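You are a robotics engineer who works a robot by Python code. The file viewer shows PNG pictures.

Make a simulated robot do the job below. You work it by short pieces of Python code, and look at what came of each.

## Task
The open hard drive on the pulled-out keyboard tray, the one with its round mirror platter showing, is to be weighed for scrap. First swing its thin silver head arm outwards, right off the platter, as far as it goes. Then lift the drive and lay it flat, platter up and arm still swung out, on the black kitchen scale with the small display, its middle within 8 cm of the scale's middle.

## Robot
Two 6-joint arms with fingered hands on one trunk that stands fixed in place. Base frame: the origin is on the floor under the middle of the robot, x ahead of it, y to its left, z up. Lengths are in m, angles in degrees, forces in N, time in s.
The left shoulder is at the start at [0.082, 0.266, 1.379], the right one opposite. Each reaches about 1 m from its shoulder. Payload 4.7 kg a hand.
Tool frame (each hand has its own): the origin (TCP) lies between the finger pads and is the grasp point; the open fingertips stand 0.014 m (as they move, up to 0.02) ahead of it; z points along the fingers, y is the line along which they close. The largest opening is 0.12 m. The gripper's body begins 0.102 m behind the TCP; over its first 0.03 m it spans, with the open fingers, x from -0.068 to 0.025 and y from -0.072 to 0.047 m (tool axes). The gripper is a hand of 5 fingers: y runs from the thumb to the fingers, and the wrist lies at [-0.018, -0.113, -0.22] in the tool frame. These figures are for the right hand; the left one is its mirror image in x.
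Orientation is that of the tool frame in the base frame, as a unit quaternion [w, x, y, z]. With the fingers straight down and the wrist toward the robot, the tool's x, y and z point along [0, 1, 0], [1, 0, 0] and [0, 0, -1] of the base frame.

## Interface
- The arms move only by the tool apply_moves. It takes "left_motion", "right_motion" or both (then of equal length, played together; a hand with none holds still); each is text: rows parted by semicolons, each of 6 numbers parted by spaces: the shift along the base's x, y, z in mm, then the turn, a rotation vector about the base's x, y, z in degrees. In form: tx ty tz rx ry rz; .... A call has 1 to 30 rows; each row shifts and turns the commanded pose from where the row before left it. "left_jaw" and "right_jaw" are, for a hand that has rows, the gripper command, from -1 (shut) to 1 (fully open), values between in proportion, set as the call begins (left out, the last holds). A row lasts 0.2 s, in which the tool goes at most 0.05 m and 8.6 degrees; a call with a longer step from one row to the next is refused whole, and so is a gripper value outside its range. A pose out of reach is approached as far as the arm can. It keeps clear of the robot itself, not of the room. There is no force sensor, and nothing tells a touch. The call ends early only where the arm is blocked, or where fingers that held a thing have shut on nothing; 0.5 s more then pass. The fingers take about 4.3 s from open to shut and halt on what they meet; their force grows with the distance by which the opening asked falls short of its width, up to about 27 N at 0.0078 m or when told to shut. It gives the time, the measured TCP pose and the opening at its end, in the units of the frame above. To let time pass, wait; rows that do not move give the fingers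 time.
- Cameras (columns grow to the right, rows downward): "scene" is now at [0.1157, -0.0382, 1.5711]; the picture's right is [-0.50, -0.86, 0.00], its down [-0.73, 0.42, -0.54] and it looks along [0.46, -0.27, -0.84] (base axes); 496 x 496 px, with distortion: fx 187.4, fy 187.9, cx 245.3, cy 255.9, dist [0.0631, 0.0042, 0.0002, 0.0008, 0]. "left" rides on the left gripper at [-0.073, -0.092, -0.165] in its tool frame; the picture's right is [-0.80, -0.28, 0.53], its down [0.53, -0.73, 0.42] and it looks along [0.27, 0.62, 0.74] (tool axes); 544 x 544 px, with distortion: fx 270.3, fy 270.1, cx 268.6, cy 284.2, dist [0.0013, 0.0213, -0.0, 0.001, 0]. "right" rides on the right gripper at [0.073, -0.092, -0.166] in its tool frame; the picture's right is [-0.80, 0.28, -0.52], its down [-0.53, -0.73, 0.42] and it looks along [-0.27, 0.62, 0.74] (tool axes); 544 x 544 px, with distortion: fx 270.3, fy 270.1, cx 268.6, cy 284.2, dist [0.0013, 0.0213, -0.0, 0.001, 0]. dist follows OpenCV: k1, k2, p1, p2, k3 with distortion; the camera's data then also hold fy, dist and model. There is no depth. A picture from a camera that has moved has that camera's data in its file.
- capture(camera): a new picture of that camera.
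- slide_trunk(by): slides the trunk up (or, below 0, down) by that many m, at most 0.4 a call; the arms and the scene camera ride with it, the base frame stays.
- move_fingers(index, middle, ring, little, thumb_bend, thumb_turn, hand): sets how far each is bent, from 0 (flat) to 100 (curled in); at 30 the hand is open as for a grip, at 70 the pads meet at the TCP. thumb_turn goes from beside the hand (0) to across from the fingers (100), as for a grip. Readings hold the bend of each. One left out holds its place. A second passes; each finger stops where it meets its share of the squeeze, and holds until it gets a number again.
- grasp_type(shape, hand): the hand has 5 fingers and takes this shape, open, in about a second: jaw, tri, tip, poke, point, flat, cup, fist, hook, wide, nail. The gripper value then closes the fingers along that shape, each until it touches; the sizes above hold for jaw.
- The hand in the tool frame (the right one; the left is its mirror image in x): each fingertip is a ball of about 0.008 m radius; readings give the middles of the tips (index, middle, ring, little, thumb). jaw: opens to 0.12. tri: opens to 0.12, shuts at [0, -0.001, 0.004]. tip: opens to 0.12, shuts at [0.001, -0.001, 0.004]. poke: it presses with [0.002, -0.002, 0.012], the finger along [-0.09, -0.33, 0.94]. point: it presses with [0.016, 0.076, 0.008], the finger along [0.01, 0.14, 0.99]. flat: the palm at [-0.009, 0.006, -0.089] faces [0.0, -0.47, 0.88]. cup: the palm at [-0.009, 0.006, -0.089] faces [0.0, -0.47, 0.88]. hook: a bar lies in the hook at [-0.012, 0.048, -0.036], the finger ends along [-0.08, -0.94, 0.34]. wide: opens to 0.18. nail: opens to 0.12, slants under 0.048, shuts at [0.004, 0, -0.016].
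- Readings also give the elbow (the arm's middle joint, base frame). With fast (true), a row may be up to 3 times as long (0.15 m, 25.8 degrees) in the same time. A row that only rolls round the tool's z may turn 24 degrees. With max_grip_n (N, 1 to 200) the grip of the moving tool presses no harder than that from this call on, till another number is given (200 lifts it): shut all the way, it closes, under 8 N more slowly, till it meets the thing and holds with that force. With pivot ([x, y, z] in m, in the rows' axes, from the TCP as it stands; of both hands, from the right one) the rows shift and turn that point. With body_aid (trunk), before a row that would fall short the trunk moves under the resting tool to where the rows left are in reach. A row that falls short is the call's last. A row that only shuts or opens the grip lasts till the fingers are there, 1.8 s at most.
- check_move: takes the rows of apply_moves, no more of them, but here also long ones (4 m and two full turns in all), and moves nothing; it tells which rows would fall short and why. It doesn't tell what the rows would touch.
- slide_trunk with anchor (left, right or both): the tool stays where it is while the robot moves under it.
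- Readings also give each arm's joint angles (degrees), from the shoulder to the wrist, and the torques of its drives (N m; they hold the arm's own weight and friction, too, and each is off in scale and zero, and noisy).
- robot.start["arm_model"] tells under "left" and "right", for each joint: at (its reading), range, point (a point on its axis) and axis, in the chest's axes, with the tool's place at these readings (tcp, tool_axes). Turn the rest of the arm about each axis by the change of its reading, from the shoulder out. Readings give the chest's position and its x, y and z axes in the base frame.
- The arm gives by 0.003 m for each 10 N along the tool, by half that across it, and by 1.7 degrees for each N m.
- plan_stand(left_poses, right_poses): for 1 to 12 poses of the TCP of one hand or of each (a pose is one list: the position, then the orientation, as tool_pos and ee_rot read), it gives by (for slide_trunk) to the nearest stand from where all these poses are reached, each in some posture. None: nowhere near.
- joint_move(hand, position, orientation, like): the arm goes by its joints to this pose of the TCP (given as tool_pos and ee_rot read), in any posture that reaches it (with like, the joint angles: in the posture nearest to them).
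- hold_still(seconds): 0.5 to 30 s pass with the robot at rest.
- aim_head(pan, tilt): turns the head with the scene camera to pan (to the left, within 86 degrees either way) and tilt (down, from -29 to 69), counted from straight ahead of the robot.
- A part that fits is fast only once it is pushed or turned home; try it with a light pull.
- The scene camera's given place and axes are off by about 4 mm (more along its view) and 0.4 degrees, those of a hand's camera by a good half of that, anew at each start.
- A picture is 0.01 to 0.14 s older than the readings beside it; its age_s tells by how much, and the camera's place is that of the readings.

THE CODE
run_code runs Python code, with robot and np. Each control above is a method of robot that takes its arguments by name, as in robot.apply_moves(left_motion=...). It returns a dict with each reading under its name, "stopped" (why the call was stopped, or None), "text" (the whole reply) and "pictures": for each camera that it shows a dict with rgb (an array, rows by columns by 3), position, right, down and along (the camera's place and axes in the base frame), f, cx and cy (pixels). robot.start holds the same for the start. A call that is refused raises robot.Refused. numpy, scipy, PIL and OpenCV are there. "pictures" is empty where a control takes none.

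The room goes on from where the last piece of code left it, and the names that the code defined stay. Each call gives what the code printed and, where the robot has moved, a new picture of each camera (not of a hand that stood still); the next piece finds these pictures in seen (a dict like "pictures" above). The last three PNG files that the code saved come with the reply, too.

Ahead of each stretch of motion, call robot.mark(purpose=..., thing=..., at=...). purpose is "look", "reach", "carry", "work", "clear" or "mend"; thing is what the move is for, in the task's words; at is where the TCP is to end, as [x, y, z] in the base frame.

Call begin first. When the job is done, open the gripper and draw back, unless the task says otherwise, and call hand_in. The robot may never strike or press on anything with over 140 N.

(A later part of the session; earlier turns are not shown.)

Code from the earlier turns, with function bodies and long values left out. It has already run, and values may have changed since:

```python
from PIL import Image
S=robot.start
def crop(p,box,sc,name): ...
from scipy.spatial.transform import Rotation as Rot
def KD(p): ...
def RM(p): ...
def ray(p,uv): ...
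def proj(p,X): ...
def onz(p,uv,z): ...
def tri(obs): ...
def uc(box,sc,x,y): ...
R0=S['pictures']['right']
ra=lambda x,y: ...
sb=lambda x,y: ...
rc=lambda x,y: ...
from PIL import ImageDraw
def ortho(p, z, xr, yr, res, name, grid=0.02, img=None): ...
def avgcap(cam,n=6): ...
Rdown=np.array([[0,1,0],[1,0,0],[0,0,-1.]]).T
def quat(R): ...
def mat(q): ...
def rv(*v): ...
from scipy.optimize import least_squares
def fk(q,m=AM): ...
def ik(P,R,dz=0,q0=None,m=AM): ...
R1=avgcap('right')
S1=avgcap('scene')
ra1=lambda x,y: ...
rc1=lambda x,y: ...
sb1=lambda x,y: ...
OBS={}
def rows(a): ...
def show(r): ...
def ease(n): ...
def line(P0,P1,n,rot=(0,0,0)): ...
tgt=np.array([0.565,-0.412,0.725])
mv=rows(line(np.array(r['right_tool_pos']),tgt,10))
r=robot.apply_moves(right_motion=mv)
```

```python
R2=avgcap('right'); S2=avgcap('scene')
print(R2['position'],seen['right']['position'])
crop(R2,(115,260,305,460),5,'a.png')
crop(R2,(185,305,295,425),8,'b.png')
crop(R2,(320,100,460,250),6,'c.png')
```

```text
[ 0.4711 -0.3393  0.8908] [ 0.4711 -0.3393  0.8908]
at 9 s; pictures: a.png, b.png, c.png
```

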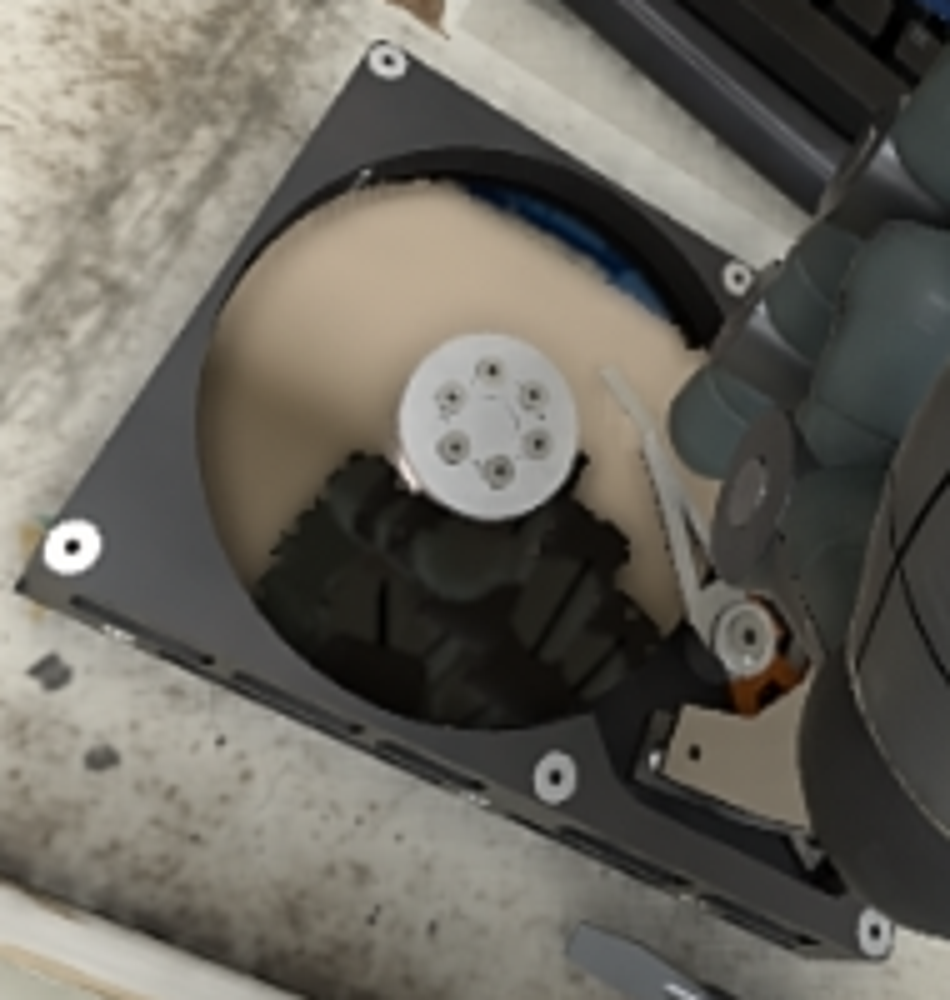

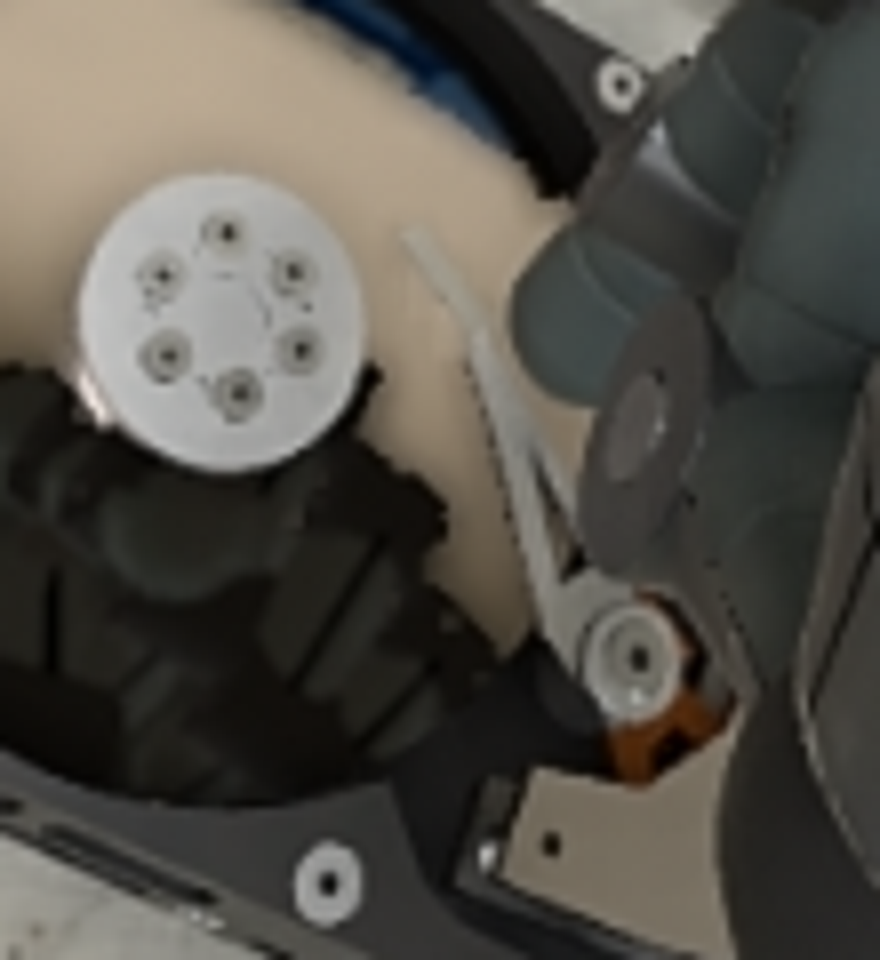

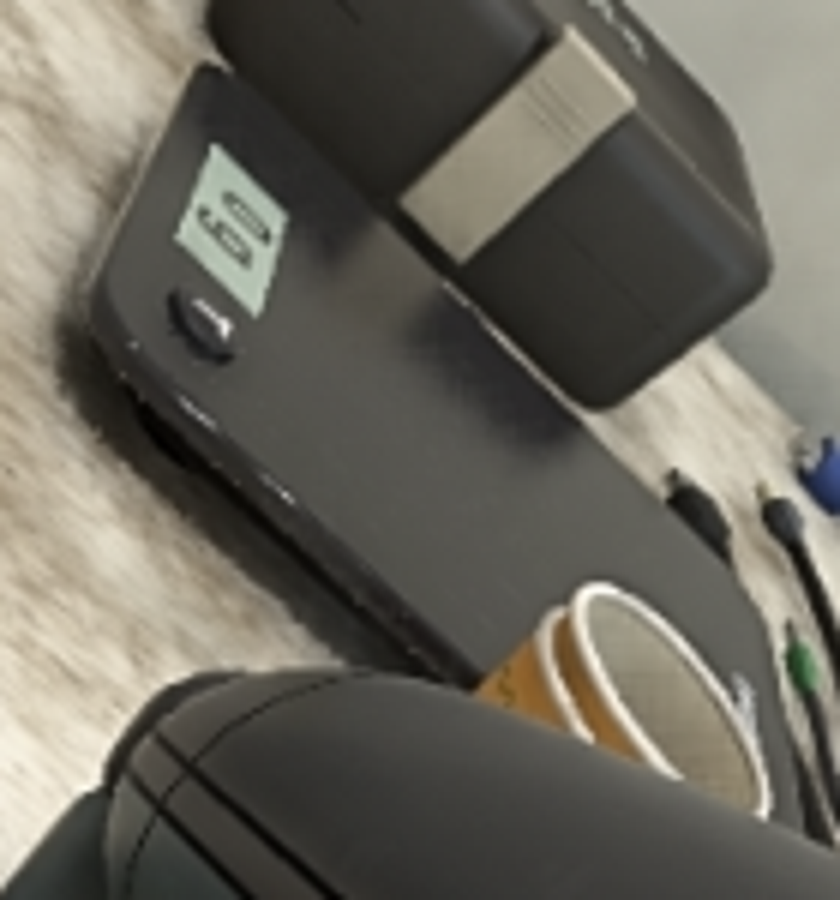

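```python
ra2=lambda x,y:uc((115,260),5,x,y); rb2=lambda x,y:uc((185,305),8,x,y); rc2=lambda x,y:uc((320,100),6,x,y)
for n,a in [('hub',rb2(231,313)),('pivot',rb2(638,657)),('tip',rb2(408,230)),('c1',ra2(387,60)),('c2',ra2(72,546)),('c3',ra2(875,931)),('m1',ra2(737,278)),('m2',ra2(555,777)),('spot',ra2(50,671)),('spot2',ra2(101,757)),('disp',rc2(232,230)),('btn',rc2(210,318)),('logo',rc2(745,718))]:
    OBS[n].append((R2,a))
for n in OBS: print(n,*tri(OBS[n]))
def adj(p,mount,own=np.zeros(6)):
    R=RM(p); q=dict(p)
    R2_=Rot.from_rotvec(own[3:]).as_matrix()@R@Rot.from_rotvec(mount[3:]).as_matrix()
    q['position']=p['position']+R@mount[:3]+own[:3]; q['right'],q['down'],q['along']=R2_.T; return q
def BA(OBS,views,flat=(('c1','c2','c3','c4','m1','m2'),('disp','logo'),('red','blue','yel'))):
    names=list(OBS); X0=np.array([tri(OBS[n])[0] for n in names]); nv=len(views)
    vi={id(v):i for i,v in enumerate(views)}
    def f(x):
        m=x[:6];own=x[6:6+6*nv].reshape(nv,6);X=dict(zip(names,x[6+6*nv:].reshape(-1,3)))
        V=[adj(v,m,o) for v,o in zip(views,own)]
        res=[m[:3]/0.0025,m[3:]/np.radians(0.25),own[:,:3].ravel()/0.0006,own[:,3:].ravel()/np.radians(0.1)]
        for n in names:
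            for p,uv in OBS[n]: res.append((proj(V[vi[id(p)]],X[n])[0]-uv)/0.25)
        for g in flat:
            z=np.array([X[n][2] for n in g]); res.append((z-z.mean())/0.0002)
        return np.concatenate(res)
    s=least_squares(f,np.r_[np.zeros(6+6*nv),X0.ravel()],x_scale=0.001,loss='soft_l1',f_scale=2)
    x=s.x; C=np.linalg.inv(s.jac.T@s.jac); sd=np.sqrt(np.diag(C))
    print('mount',x[:3],np.degrees(x[3:6]),'sd',sd[:3],np.degrees(sd[3:6]),'cost',s.cost)
    X=dict(zip(names,x[6+6*nv:].reshape(-1,3)))
    return x[:6],[adj(v,x[:6],o) for v,o in zip(views,x[6:6+6*nv].reshape(nv,6))],X
mount,V,X=BA(OBS,[R0,R1,R2])
for n in X: print(n,X[n])
tipw=np.array(r['right_tool_pos'])+mat(r['right_ee_rot'])@np.array(r['right_fingertips'][0])
print(tipw,(proj(R2,tipw)-[185,305]+.5)*8,(proj(V[2],tipw)-[185,305]+.5)*8, 0.008/np.linalg.norm(tipw-R2['position'])*270*8)
```

```text
hub [ 0.5628 -0.3885  0.6753] [array([-0.1,  0.7]), array([ 0.5, -0.7]), array([-0.5, -0.4])]
pivot [ 0.5504 -0.4454  0.6769] [array([-0.1,  0.8]), array([ 0.4, -0.9]), array([-0.4, -0.6])]
tip [ 0.5831 -0.4038  0.6731] [array([-0.3,  0.7]), array([ 0.5, -0.5]), array([-0.1, -0.7])]
c1 [ 0.6099 -0.3415  0.6809] [array([-0.1,  0.5]), array([ 0.4, -0.4]), array([-0.3, -0.5])]
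c2 [ 0.5163 -0.3416  0.6816] [array([-0.2,  0.9]), array([ 0.5, -0.8]), array([-0.2, -0.9])]
c3 [ 0.5161 -0.4802  0.6819] [array([-0.2,  0.7]), array([ 0.1, -0.7]), array([ 0. , -0.8])]
c4 [ 0.6131 -0.479   0.6772] [array([0., 0.]), array([-0., -0.])]
m1 [ 0.6095 -0.4188  0.6813] [array([-0.2,  0.6]), array([ 0.4, -0.4]), array([-0.1, -0.6])]
m2 [ 0.5161 -0.4189  0.682 ] [array([-0.2,  0.8]), array([ 0.2, -0.8]), array([-0. , -0.8])]
spot [ 0.5053 -0.3491  0.6584] [array([-0.4,  0.7]), array([ 0.5, -0.7]), array([ 0. , -0.7])]
spot2 [ 0.4982 -0.3614  0.6583] [array([-0.3,  0.9]), array([ 0.4, -0.9]), array([ 0. , -0.9])]
bot3 [ 0.5171 -0.482   0.6513] [array([0.3, 0.1]), array([-0.4, -0.2])]
mag [ 0.5663 -0.4692  0.6692] [array([-0., -0.]), array([0., 0.])]
disp [ 0.8681 -0.4252  0.7696] [array([-0.1,  0.8]), array([ 0.7, -0.4]), array([-0.4, -1. ])]
logo [ 0.8605 -0.6007  0.7695] [array([0.1, 0.3]), array([ 0.2, -0.6]), array([-0.4,  0. ])]
cup top [ 0.7366 -0.503   0.8016] [array([0.1, 0.1]), array([-0.2, -0.2])]
red [ 0.6758 -0.4758  0.7484] [array([0.1, 0. ]), array([-0.1, -0.1])]
blue [ 0.7218 -0.4683  0.7488] [array([0.2, 0.1]), array([-0.2, -0.2])]
yel [ 0.8262 -0.6556  0.7495] [array([0.1, 0.1]), array([-0.2, -0.2])]
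btn [ 0.8134 -0.4224  0.7724] [array([-0.1,  0.5]), array([ 0.5, -0.2]), array([-0.3, -0.7])]
mount [ 0. -0.  0.] [-0.0375  0.0023 -0.0358] sd [0.0025 0.0025 0.0025] [0.1576 0.1205 0.1473] cost 14.312856063668281
hub [ 0.5623 -0.3889  0.6755]
pivot [ 0.5499 -0.4457  0.677 ]
tip [ 0.5823 -0.4041  0.6734]
c1 [ 0.6088 -0.3421  0.6817]
c2 [ 0.5157 -0.3421  0.6818]
c3 [ 0.5156 -0.4805  0.6818]
c4 [ 0.6088 -0.4802  0.6818]
m1 [ 0.6087 -0.4191  0.6817]
m2 [ 0.5156 -0.4192  0.6818]
spot [ 0.5047 -0.3494  0.6585]
spot2 [ 0.4977 -0.3618  0.6582]
bot3 [ 0.512  -0.4838  0.6602]
mag [ 0.5612 -0.4708  0.676 ]
disp [ 0.8657 -0.4255  0.7698]
logo [ 0.8594 -0.6006  0.7697]
cup top [ 0.732  -0.5037  0.8037]
red [ 0.6707 -0.4769  0.7519]
blue [ 0.7166 -0.4696  0.7519]
yel [ 0.8211 -0.6549  0.752 ]
btn [ 0.8115 -0.4227  0.7727]
[ 0.5631 -0.4084  0.7223] [[601.4705 275.8342]] [[601.7744 274.9406]] 84.69486811084852
at 9 s; pictures: none, as the robot has not moved
```

```python
def overlay(p,box,sc,balls,name,lines=()):
    im=Image.fromarray(p['rgb']).crop(box); im=im.resize((int(im.width*sc),int(im.height*sc)),Image.BICUBIC); d=ImageDraw.Draw(im)
    T=lambda P:[tuple(u) for u in (proj(p,P)-box[:2]+.5)*sc]
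    for c,rad in balls:
        v=c-p['position'];v/=np.linalg.norm(v);a=np.cross(v,[0,0,1]);a/=np.linalg.norm(a);b=np.cross(v,a)
        t=np.linspace(0,2*np.pi,40); d.line(T(c+rad*(np.outer(np.cos(t),a)+np.outer(np.sin(t),b))),fill=(255,0,0))
    for L in lines: d.line(T(L),fill=(0,255,0))
    im.save(name)
def tips(r): return np.array(r['right_tool_pos'])+np.array(r['right_fingertips'])@mat(r['right_ee_rot']).T
overlay(R0,(255,235,345,325),9,[(t,0.008) for t in tips(S)],'a.png')
p=dict(R0);p['rgb']=R1['rgb']
overlay(p,(195,400,285,490),9,[(t,0.008) for t in tips(S)],'b.png')
overlay(R2,(235,290,325,380),9,[(t,0.008) for t in tips(r)],'c.png')
```

```text
at 9 s; pictures: a.png, b.png, c.png
```

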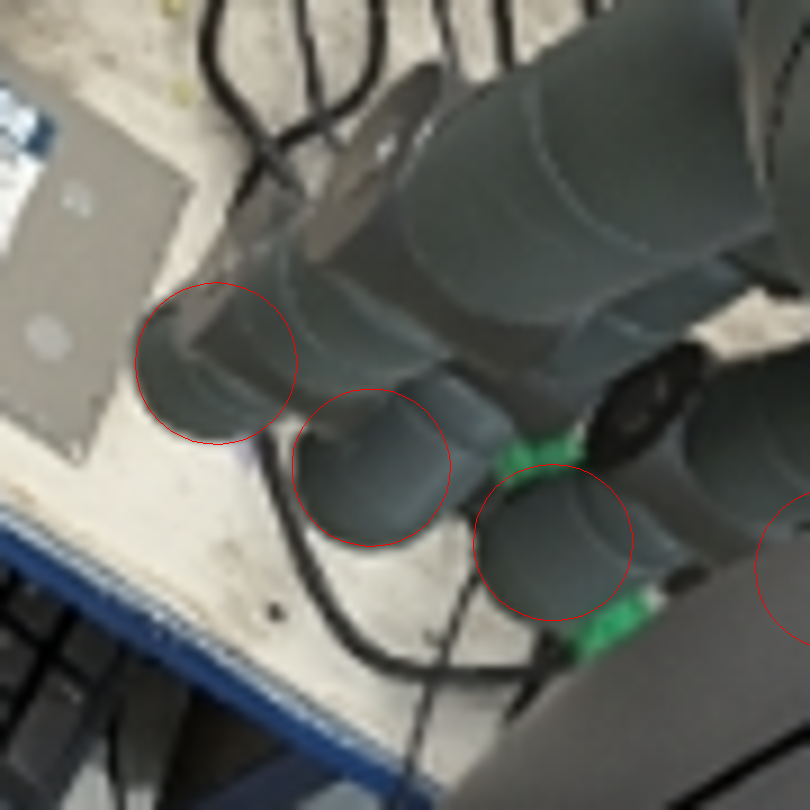

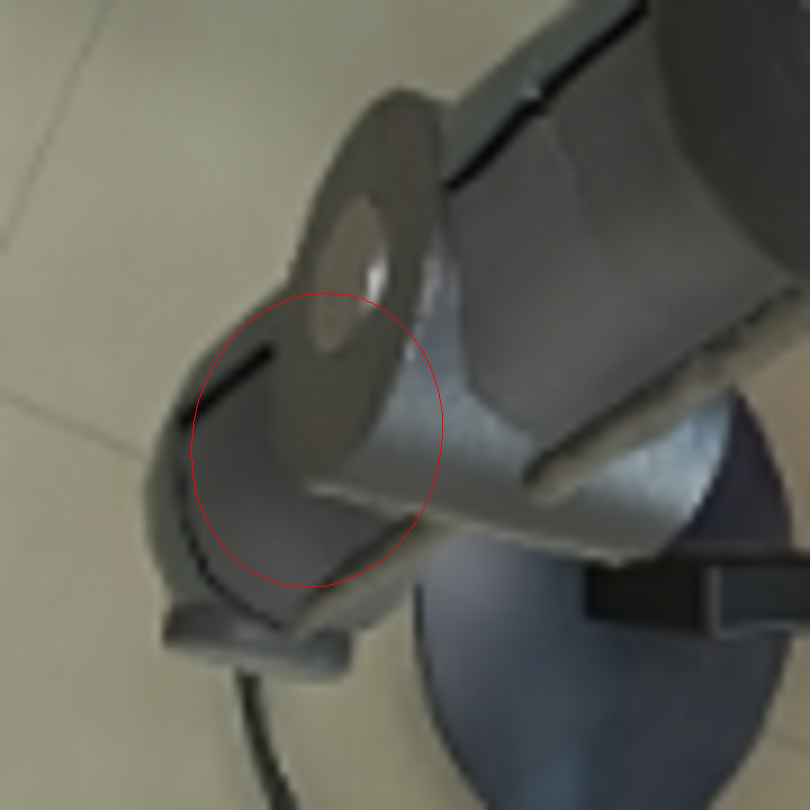

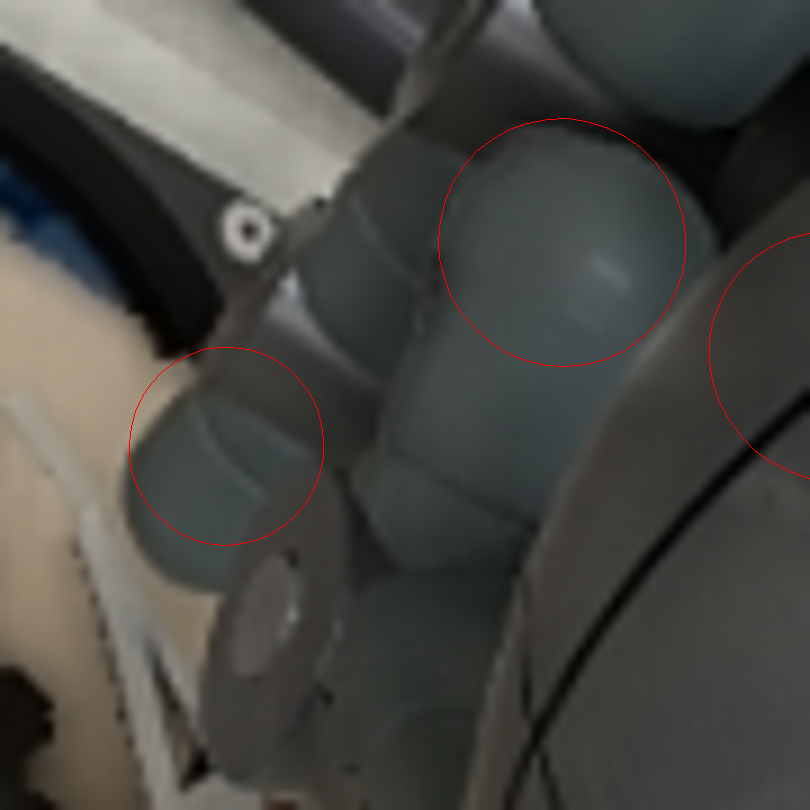

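```python
c=robot.capture(camera='right'); print(c['text'])
Rt=mat(r['right_ee_rot']); Pt=np.array(r['right_tool_pos'])
o,d=ray(R2,uc((235,290),9,222,492))
for s in (0.195,0.2,0.205,0.21): print(s,Rt.T@(o+d*s-Pt))
ims=[ortho(v,0.6735,(0.50,0.63),(-0.50,-0.33),0.0002,n,0.01) for v,n in zip(V,('a.png','b.png','c.png'))]
```

```text
taken
0.195 [ 0.0045 -0.007  -0.0031]
0.2 [ 0.0028 -0.0048  0.001 ]
0.205 [ 0.001  -0.0027  0.0052]
0.21 [-0.0007 -0.0005  0.0093]
at 9 s; pictures: a.png, b.png, c.png
```

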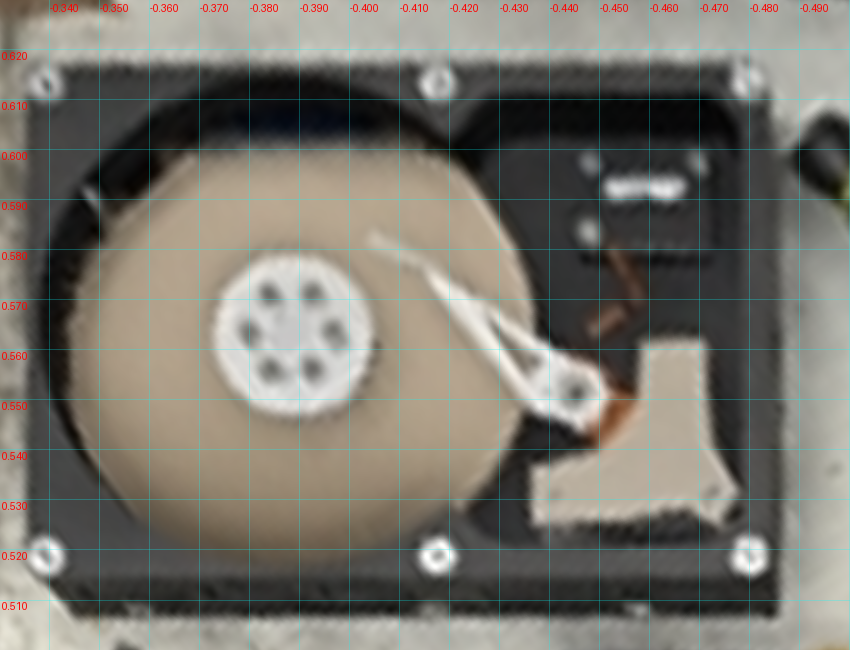

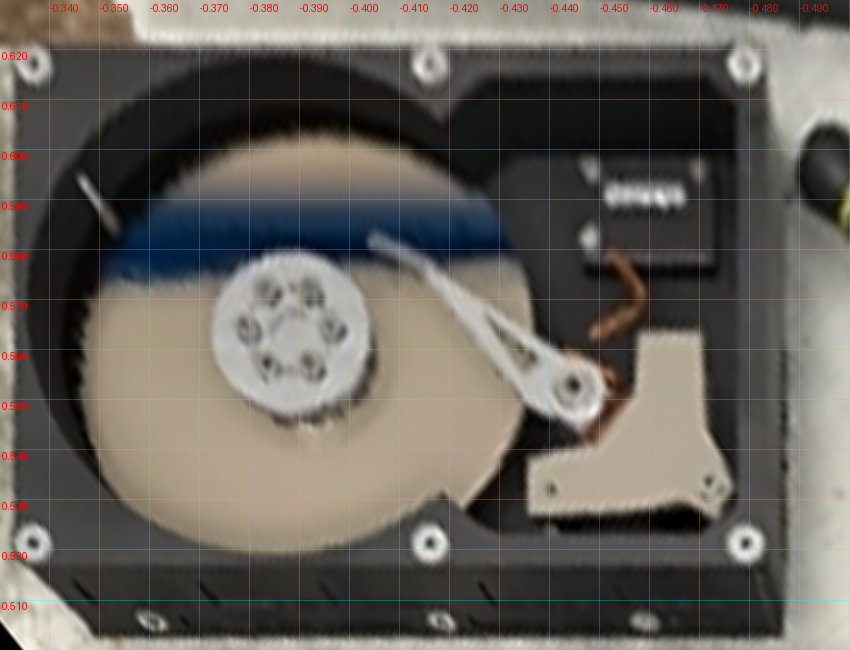

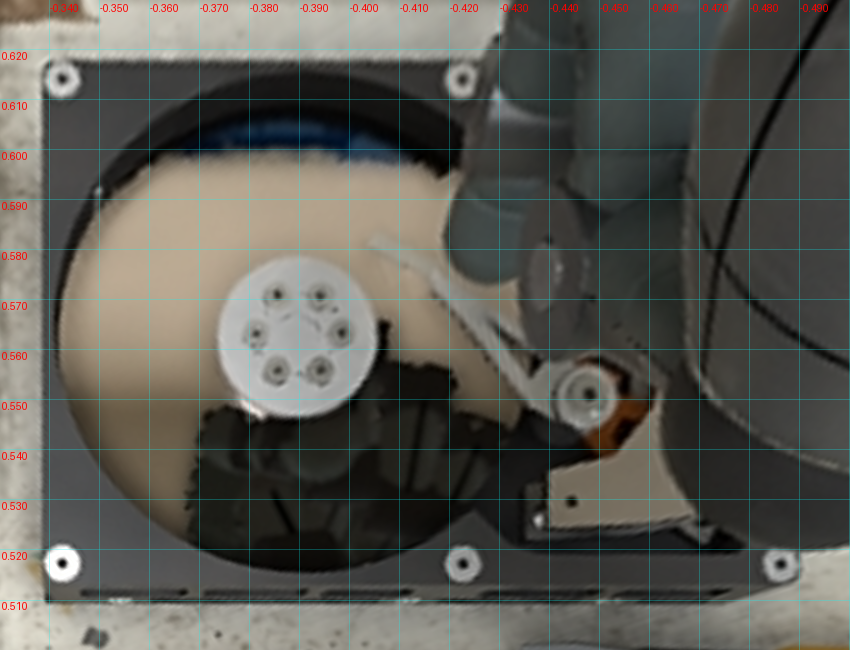

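```python
a=[ortho(v,0.752,(0.61,0.69),(-0.55,-0.25),0.0003,None,0.01) for v in V]
im=Image.new('RGB',(a[0].width,a[0].height*3))
for i,b in enumerate(a): im.paste(b,(0,i*b.height))
im.save('a.png')
ortho(V[0],0.7698,(0.68,1.02),(-0.68,-0.36),0.0004,'b.png',0.02)
ortho(V[0],0.658,(0.45,0.68),(-0.56,-0.27),0.0003,'c.png',0.02)
for yaw in (0,-20,-30,-40):
    print(yaw,ik(np.array([0.57,-0.42,0.683]),rv(0,0,yaw)@rv(0,-10,0)@Rdown,-0.22,r['right_joint angles'])[:2])
```

```text
0 (array([  0.646 ,  31.4388,   0.    , 112.8967,  23.5574, -64.2198,
        13.2616]), np.float64(7.827711598854937e-13))
-20 (array([  2.086 ,  22.8855,   0.    , 115.7478,   2.3322, -74.5607,
        29.2146]), np.float64(3.303718810672508e-10))
-30 (array([  3.5376,  18.5246,   0.    , 115.7175,  -7.4319, -79.8003,
        35.3618]), np.float64(8.20690546936329e-09))
-40 (array([  5.3939,  14.5343,   0.    , 114.7061, -16.5969, -84.807 ,
        41.1289]), np.float64(2.538164940701111e-13))
at 9 s; pictures: a.png, b.png, c.png
```

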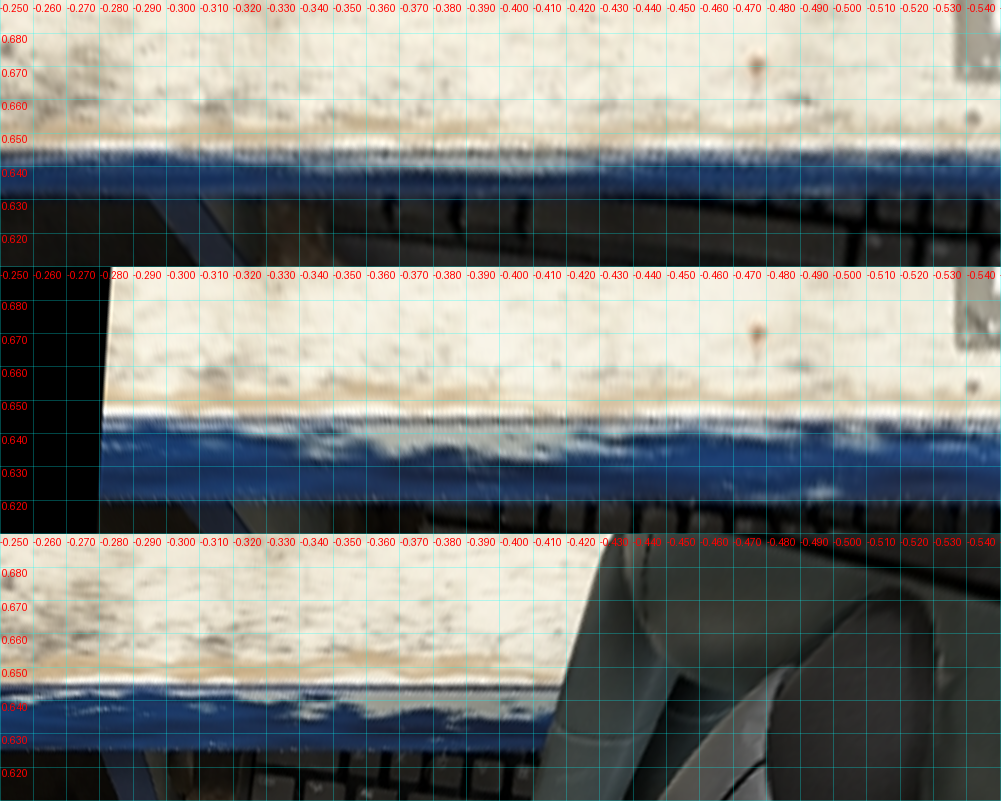

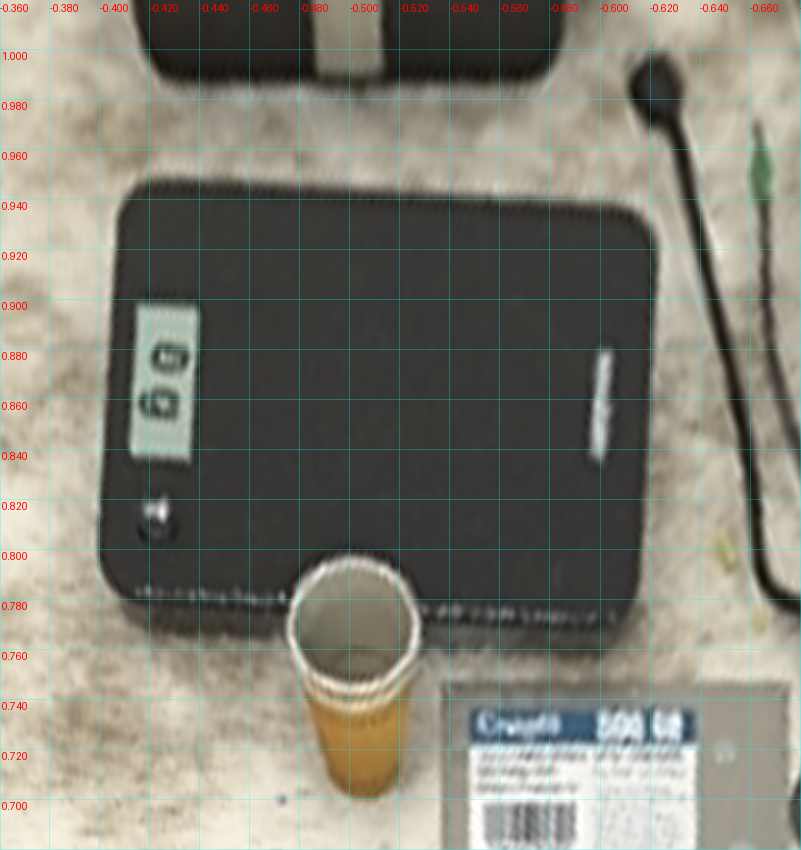

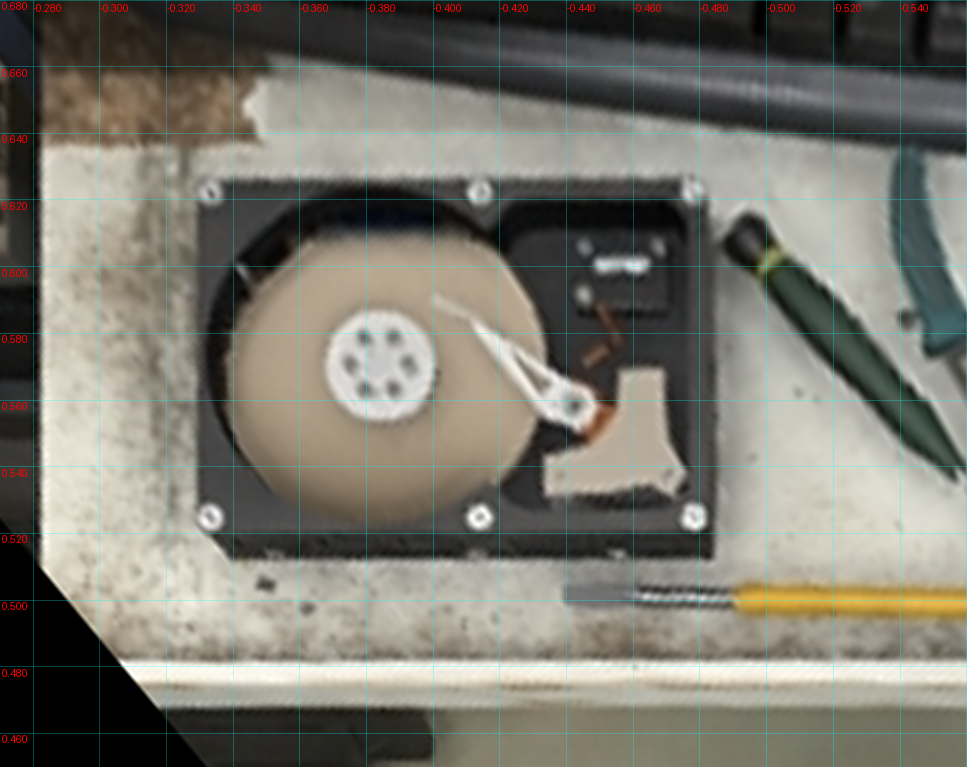

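```python
ball=np.array([0.0025,-0.003,0.0035])
Rp=rv(0,0,-25)@rv(0,-10,0)@Rdown
cmdP=tgt.copy(); cmdR=Rdown.copy()
tgt=np.array([0.5585,-0.415,0.690])-Rp@ball
robot.mark(purpose="reach",thing="head arm of the open hard drive",at=tgt.tolist())
rot=np.degrees(Rot.from_matrix(Rp@cmdR.T).as_rotvec())
r=robot.apply_moves(right_motion=rows(line(np.array(r['right_tool_pos']),tgt,7,rot))); show(r)
print(tgt,tips(r)[0])
R3=avgcap('right')
overlay(R3,(125,235,325,455),4.5,[(tips(r)[0],0.008)],'a.png')
```

```text
stopped: None t 10.6
right_tool_pos [0.5606, -0.4188, 0.6951]
right_ee_rot [0.073, 0.839, 0.537, 0.046]
right_gripper_width 0.0
right_bend [71.0, 93.0, 95.0, 96.0, 100.0, 100.0]
right_fingertips [[0.0028, 0.0002, 0.0032], [-0.0109, -0.0042, -0.0557], [-0.0296, -0.0093, -0.0658], [-0.044, -0.01, -0.0729], [0.0068, -0.0032, -0.0489]]
right_joint angles [2.0, 21.8, 0.0, 119.6, -1.7, -79.8, 32.8]
right_joint torques [11.9, 7.74, 0.43, 8.48, -0.88, 1.13, 0.13]
chest position [0.0045, -0.001, 1.1562]
[ 0.5596 -0.4183  0.694 ] [ 0.5624 -0.4166  0.692 ]
at 11 s; pictures: scene, right, a.png
```

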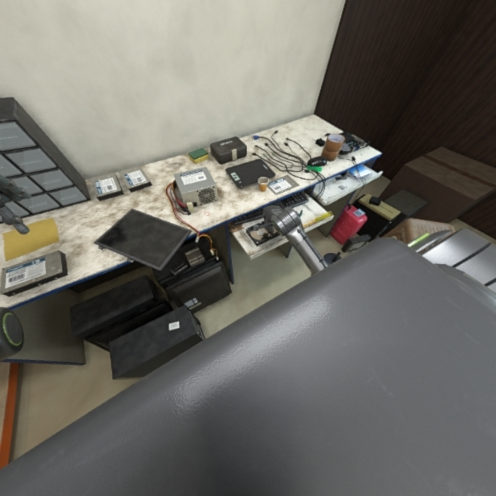

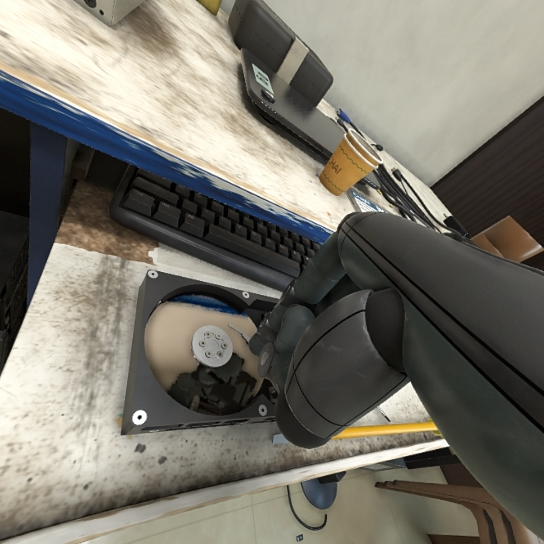

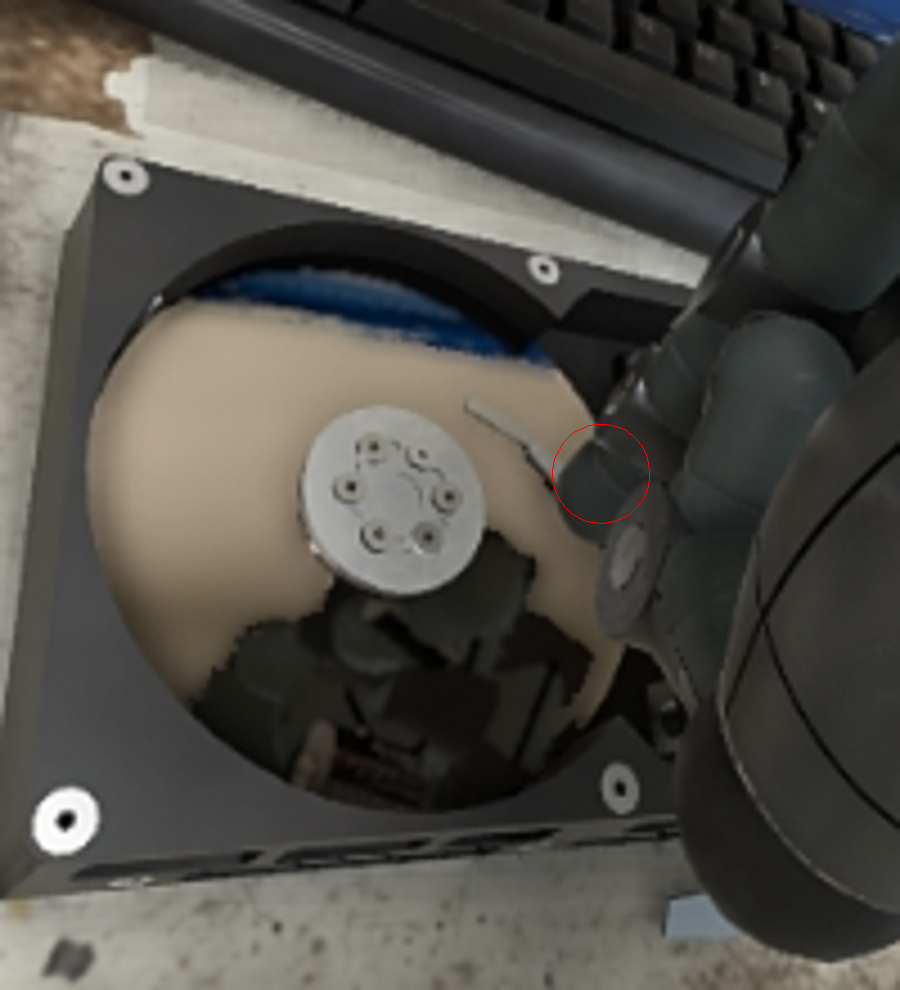

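```python
ra3=lambda x,y:uc((125,235),4.5,x,y)
hs3=[(374,447),(422,456),(449,497),(428,538),(378,534),(351,487)]
hs2=[(227,232),(294,271),(300,351),(240,393),(168,356),(162,275)]
for n,a in [('hub',ra3(*np.mean(hs3,0))),('tip',ra3(468,403)),('c1',ra3(126,176)),('c2',ra3(66,821)),('m1',ra3(543,269)),('m2',ra3(620,789)),('spot',ra3(69,959))]:
    OBS[n].append((R3,a))
OBS['neck']=[(R2,rb2(481,335)),(R3,ra3(531,444)),(R1,ra1(592,368))]
OBS['hubc']=[(R2,rb2(223,322)),(R3,ra3(394,497)),(R1,ra1(450,326)),(R0,ra(360,354))]
mount,V,X=BA(OBS,[R0,R1,R2,R3])
for n in X: print(n,X[n],[np.round(proj(V[[id(R0),id(R1),id(R2),id(R3)].index(id(p))],X[n])[0]-uv,1) for p,uv in OBS[n]][-2:])
print(V[3]['position']-R3['position'])
t=np.linspace(0,2*np.pi,100)
def circ(c,rad,z): return np.c_[c[0]+rad*np.cos(t),c[1]+rad*np.sin(t),np.full(100,z)]
# platter height from its edge
for v,pts in [(V[3],[ra3(560,373),ra3(581,400),ra3(597,428),ra3(623,660),ra3(603,702)]),(V[1],[ra1(520,495),ra1(580,490),ra1(655,445),ra1(668,410)]),(V[0],[ra(512,360),ra(505,405),ra(430,467),ra(400,474)])]:
    for z in (0.670,0.672,0.674):
        print(z,[round(np.linalg.norm((onz(v,u,z)-X['hub'])[:2])*1000,1) for u in pts])
overlay(V[3],(185,285,295,425),7,[],'a.png',[circ(X['hub'],0.0475,0.672)])
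```

```text
mount [ 0.0009 -0.0004  0.0006] [ 0.0027  0.0219 -0.0752] sd [0.0017 0.0021 0.0022] [0.1449 0.1112 0.1406] cost 24.599663705222817
hub [ 0.5635 -0.3895  0.6761] [array([0. , 0.2]), array([-0.2,  0.2])]
pivot [ 0.5512 -0.4462  0.6772] [array([ 0.2, -0.2]), array([-0.2,  0.1])]
tip [ 0.5832 -0.4047  0.674 ] [array([0.2, 0.2]), array([-0.2, -0.1])]
c1 [ 0.61   -0.3426  0.682 ] [array([0.1, 0.2]), array([-0.1,  0. ])]
c2 [ 0.5168 -0.3427  0.682 ] [array([-0.1,  0.1]), array([ 0. , -0.1])]
c3 [ 0.5169 -0.481   0.682 ] [array([-0.1,  0.1]), array([ 0.1, -0.1])]
c4 [ 0.6102 -0.4806  0.682 ] [array([-0. , -0.2]), array([-0. ,  0.1])]
m1 [ 0.61   -0.4195  0.682 ] [array([ 0.1, -0. ]), array([0., 0.])]
m2 [ 0.5168 -0.4197  0.682 ] [array([-0.,  0.]), array([ 0. , -0.1])]
spot [ 0.5059 -0.35    0.6587] [array([0.1, 0. ]), array([-0.,  0.])]
spot2 [ 0.4989 -0.3624  0.6584] [array([-0., -0.]), array([ 0., -0.])]
bot3 [ 0.5133 -0.4844  0.6604] [array([0.3, 0.1]), array([-0.2, -0.1])]
mag [ 0.5625 -0.4714  0.6762] [array([-0.1, -0. ]), array([0.1, 0. ])]
disp [ 0.867  -0.4258  0.7703] [array([0.2, 0.1]), array([-0.1, -0.3])]
logo [ 0.8609 -0.601   0.7702] [array([-0. , -0.3]), array([-0. ,  0.4])]
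cup top [ 0.7333 -0.5041  0.8041] [array([0.1, 0. ]), array([-0.1, -0. ])]
red [ 0.6719 -0.4774  0.7523] [array([0. , 0.1]), array([-0., -0.])]
blue [ 0.7179 -0.47    0.7523] [array([0.2, 0.1]), array([-0.1, -0.1])]
yel [ 0.8227 -0.6553  0.7524] [array([ 0.1, -0. ]), array([-0.1,  0. ])]
btn [ 0.8128 -0.423   0.7731] [array([0.1, 0.1]), array([ 0. , -0.1])]
neck [ 0.5756 -0.4161  0.676 ] [array([ 0.5, -0.1]), array([-0.1,  0.3])]
hubc [ 0.5633 -0.3893  0.6746] [array([ 0.1, -0. ]), array([-0.1,  0. ])]
[ 0.0004 -0.0011  0.0002]
0.67 [np.float64(50.2), np.float64(50.4), np.float64(50.1), np.float64(49.3), np.float64(48.7)]
0.672 [np.float64(48.2), np.float64(48.5), np.float64(48.3), np.float64(48.4), np.float64(48.0)]
0.674 [np.float64(46.3), np.float64(46.6), np.float64(46.4), np.float64(47.5), np.float64(47.4)]
0.67 [np.float64(44.9), np.float64(46.1), np.float64(47.5), np.float64(47.5)]
0.672 [np.float64(46.4), np.float64(47.4), np.float64(47.9), np.float64(47.4)]
0.674 [np.float64(47.9), np.float64(48.7), np.float64(48.4), np.float64(47.4)]
0.67 [np.float64(48.1), np.float64(47.6), np.float64(46.7), np.float64(46.3)]
0.672 [np.float64(47.8), np.float64(47.8), np.float64(47.5), np.float64(47.2)]
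0.674 [np.float64(47.5), np.float64(47.9), np.float64(48.3), np.float64(48.0)]
at 11 s; pictures: a.png
```

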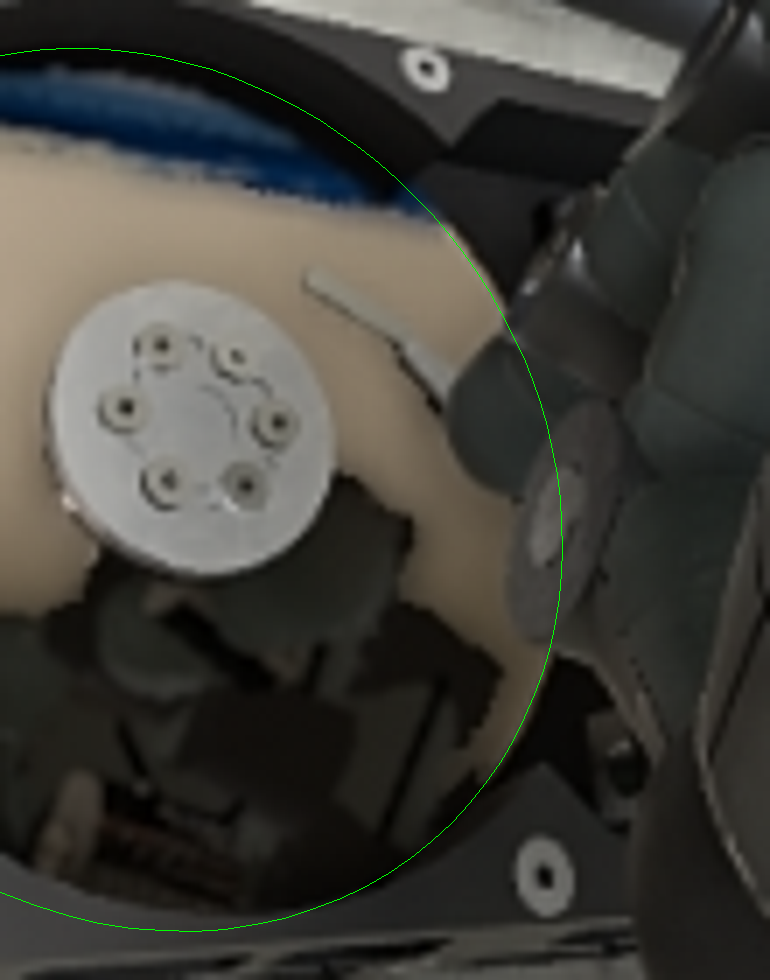

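```python
balluv=uc((235,290),9,222,492)
o,d=ray(V[3],balluv); B=o+d*0.202; print('ball',B)
piv=X['pivot'].copy(); rho=0.033; zb=0.6810
arc=lambda a,rho=0.033,z=zb:np.array([piv[0]+rho*np.cos(np.radians(a)),piv[1]+rho*np.sin(np.radians(a)),z])
off=np.array(r['right_tool_pos'])-B
pts=[B,(B+arc(73))/2+[0,0,0.001],arc(73,z=zb+0.002),arc(72)]+[arc(a) for a in (69,65,60,55,50,46)]
print(np.array(pts))
robot.mark(purpose="work",thing="head arm of the open hard drive",at=(pts[-1]+off).tolist())
r=robot.apply_moves(right_motion=rows(np.c_[np.diff(pts,axis=0)*1000,np.zeros((len(pts)-1,3))])); show(r); print(pts[-1]+off)
R4=avgcap('right')
crop(R4,(115,235,315,455),4.5,'a.png')
```

```text
ball [ 0.5587 -0.4174  0.6932]
[[ 0.5587 -0.4174  0.6932]
 [ 0.5598 -0.4161  0.6881]
 [ 0.5608 -0.4147  0.683 ]
 [ 0.5614 -0.4149  0.681 ]
 [ 0.563  -0.4154  0.681 ]
 [ 0.5651 -0.4163  0.681 ]
 [ 0.5677 -0.4177  0.681 ]
 [ 0.5701 -0.4192  0.681 ]
 [ 0.5724 -0.421   0.681 ]
 [ 0.5741 -0.4225  0.681 ]]
stopped: None t 12.9
right_tool_pos [0.5759, -0.4238, 0.6825]
right_ee_rot [0.073, 0.839, 0.537, 0.047]
right_gripper_width 0.0
right_bend [71.0, 93.0, 95.0, 96.0, 100.0, 100.0]
right_fingertips [[0.0036, -0.0001, 0.0039], [-0.0109, -0.0042, -0.0557], [-0.0296, -0.0093, -0.0658], [-0.044, -0.01, -0.0729], [0.0068, -0.0032, -0.0489]]
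right_joint angles [3.1, 21.5, 0.0, 115.7, -1.9, -76.9, 32.6]
right_joint torques [12.98, 8.17, 0.58, 8.23, -0.72, 0.88, 0.04]
chest position [0.0044, -0.001, 1.1562]
[ 0.5759 -0.4239  0.6829]
at 13 s; pictures: scene, right, a.png
```

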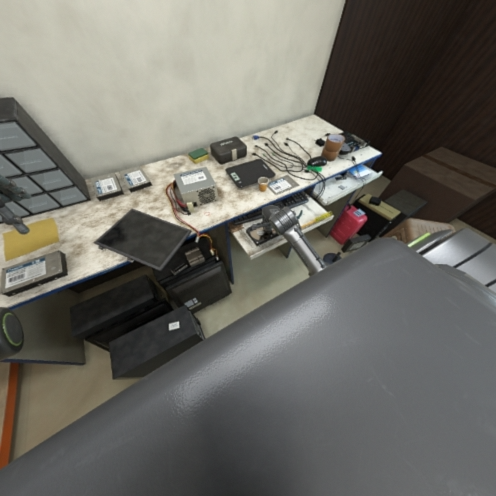

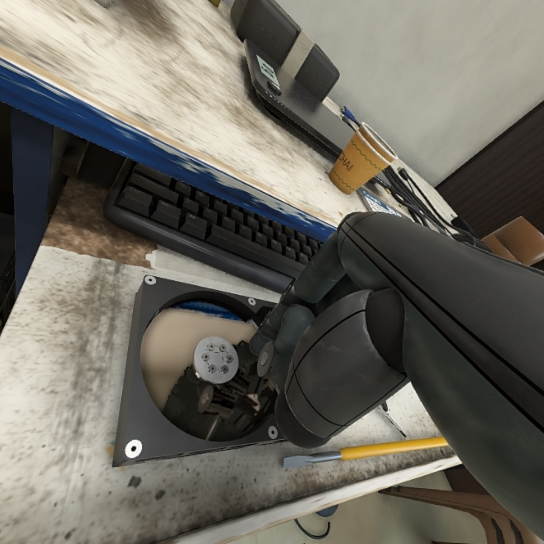

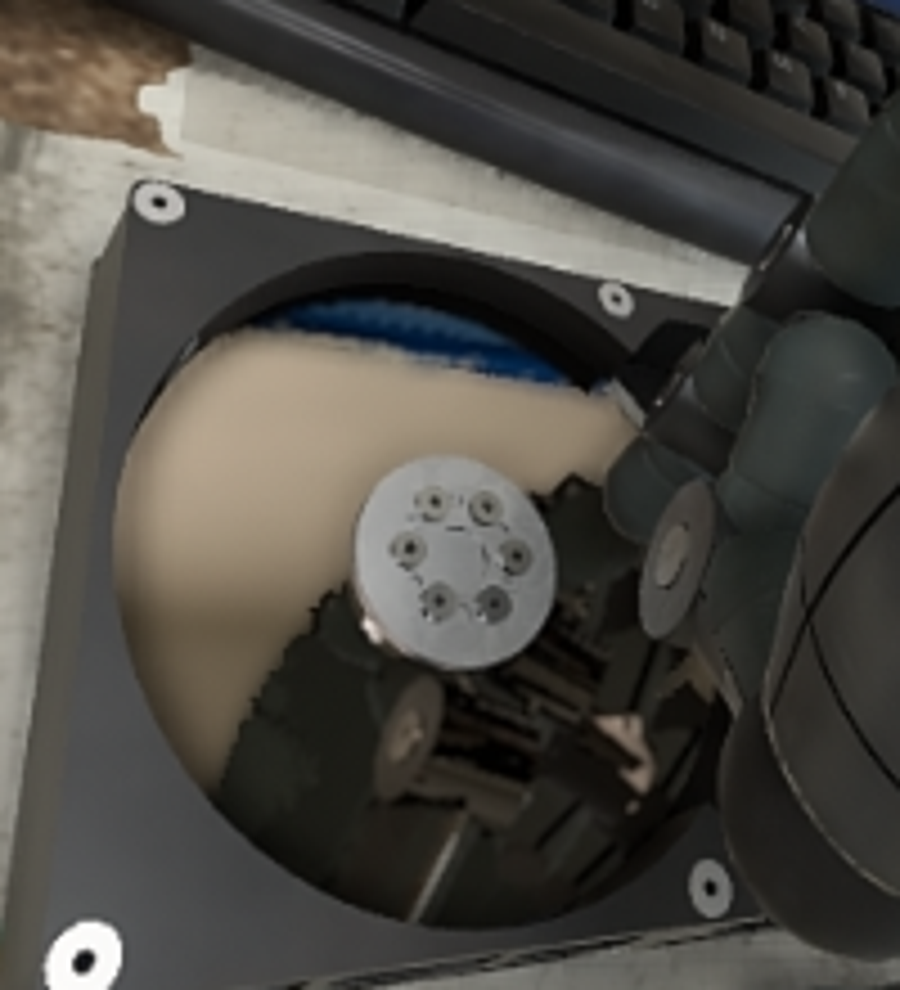

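```python
ra4=lambda x,y:uc((115,235),4.5,x,y)
v=adj(R4,mount)
for n,u in [('c1',ra4(159,202)),('c2',ra4(84,961)),('m1',ra4(617,299)),('m2',ra4(710,887))]: print(n,(onz(v,u,X[n][2])-X[n])*1000)
tp=onz(v,ra4(611,385),0.674); print(tp,np.degrees(np.arctan2(*(tp-piv)[[1,0]])),np.linalg.norm((tp-piv)[:2]))
tp=X['tip'];print(np.degrees(np.arctan2(*(tp-piv)[[1,0]])),np.linalg.norm((tp-piv)[:2]))
ortho(v,0.674,(0.50,0.63),(-0.50,-0.33),0.0002,'a.png',0.01)
def fingercmp(ps,name):
    im=Image.new('RGB',(450*len(ps),600))
    for i,p in enumerate(ps): im.paste(Image.fromarray(np.clip(p['rgb']*1.6,0,255).astype(np.uint8)).crop((240,305,285,365)).resize((450,600),Image.BICUBIC),(450*i,0))
    im.save(name)
fingercmp([R3,R4],'b.png')
```

```text
c1 [-0.6449  1.1139  0.    ]
c2 [-0.0725  1.0421  0.    ]
m1 [-0.6318  1.1945  0.    ]
m2 [0.0425 1.4876 0.    ]
[ 0.5967 -0.42    0.674 ] 29.917916440686906 0.05252724677499062
52.342567758139225 0.052441973371087566
at 13 s; pictures: a.png, b.png
```

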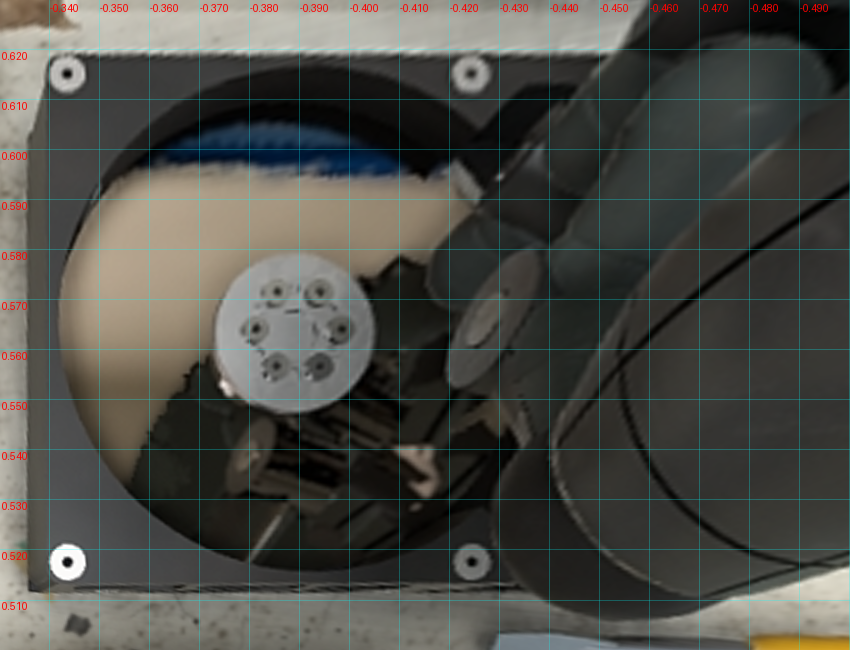

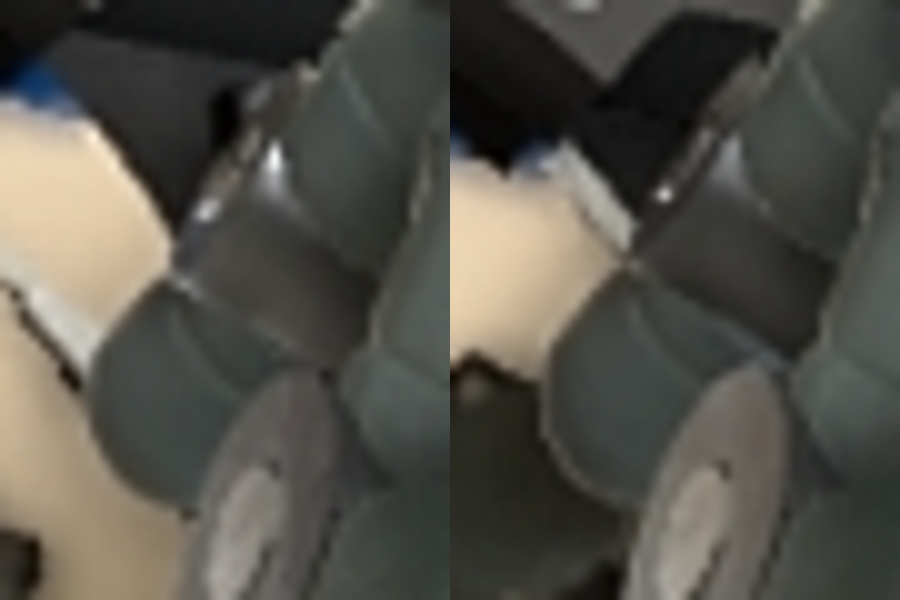

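```python
P=pts[-1]+off
pv=(piv-P); pv[2]=0
mv=rows([[0,0,0,0,0,-a] for a in (3,4,4,3,2)])
Pend=piv+rv(0,0,-16)@(P-piv)
robot.mark(purpose="work",thing="head arm of the open hard drive",at=Pend.tolist())
r=robot.apply_moves(right_motion=mv,pivot=pv.tolist()); show(r); print(Pend)
R5=avgcap('right')
crop(R5,(115,245,325,485),4.2,'a.png')
ortho(adj(R5,mount),0.674,(0.48,0.63),(-0.50,-0.33),0.0002,'c.png',0.01)
fingercmp([R4,R5],'b.png')
```

```text
stopped: None t 14.2
right_tool_pos [0.5806, -0.4296, 0.6829]
right_ee_rot [0.076, 0.906, 0.415, 0.036]
right_gripper_width 0.0
right_bend [71.0, 93.0, 95.0, 96.0, 100.0, 100.0]
right_fingertips [[0.0036, -0.0001, 0.0039], [-0.0109, -0.0042, -0.0557], [-0.0296, -0.0093, -0.0658], [-0.044, -0.01, -0.0729], [0.0069, -0.0041, -0.0485]]
right_joint angles [6.6, 16.4, 0.0, 113.4, -15.2, -85.0, 42.6]
right_joint torques [14.06, 6.27, -0.02, 7.74, -1.05, 0.68, 0.07]
chest position [0.0043, -0.0001, 1.1558]
[ 0.5811 -0.4316  0.6829]
at 14 s; pictures: scene, right, a.png, c.png, b.png
```

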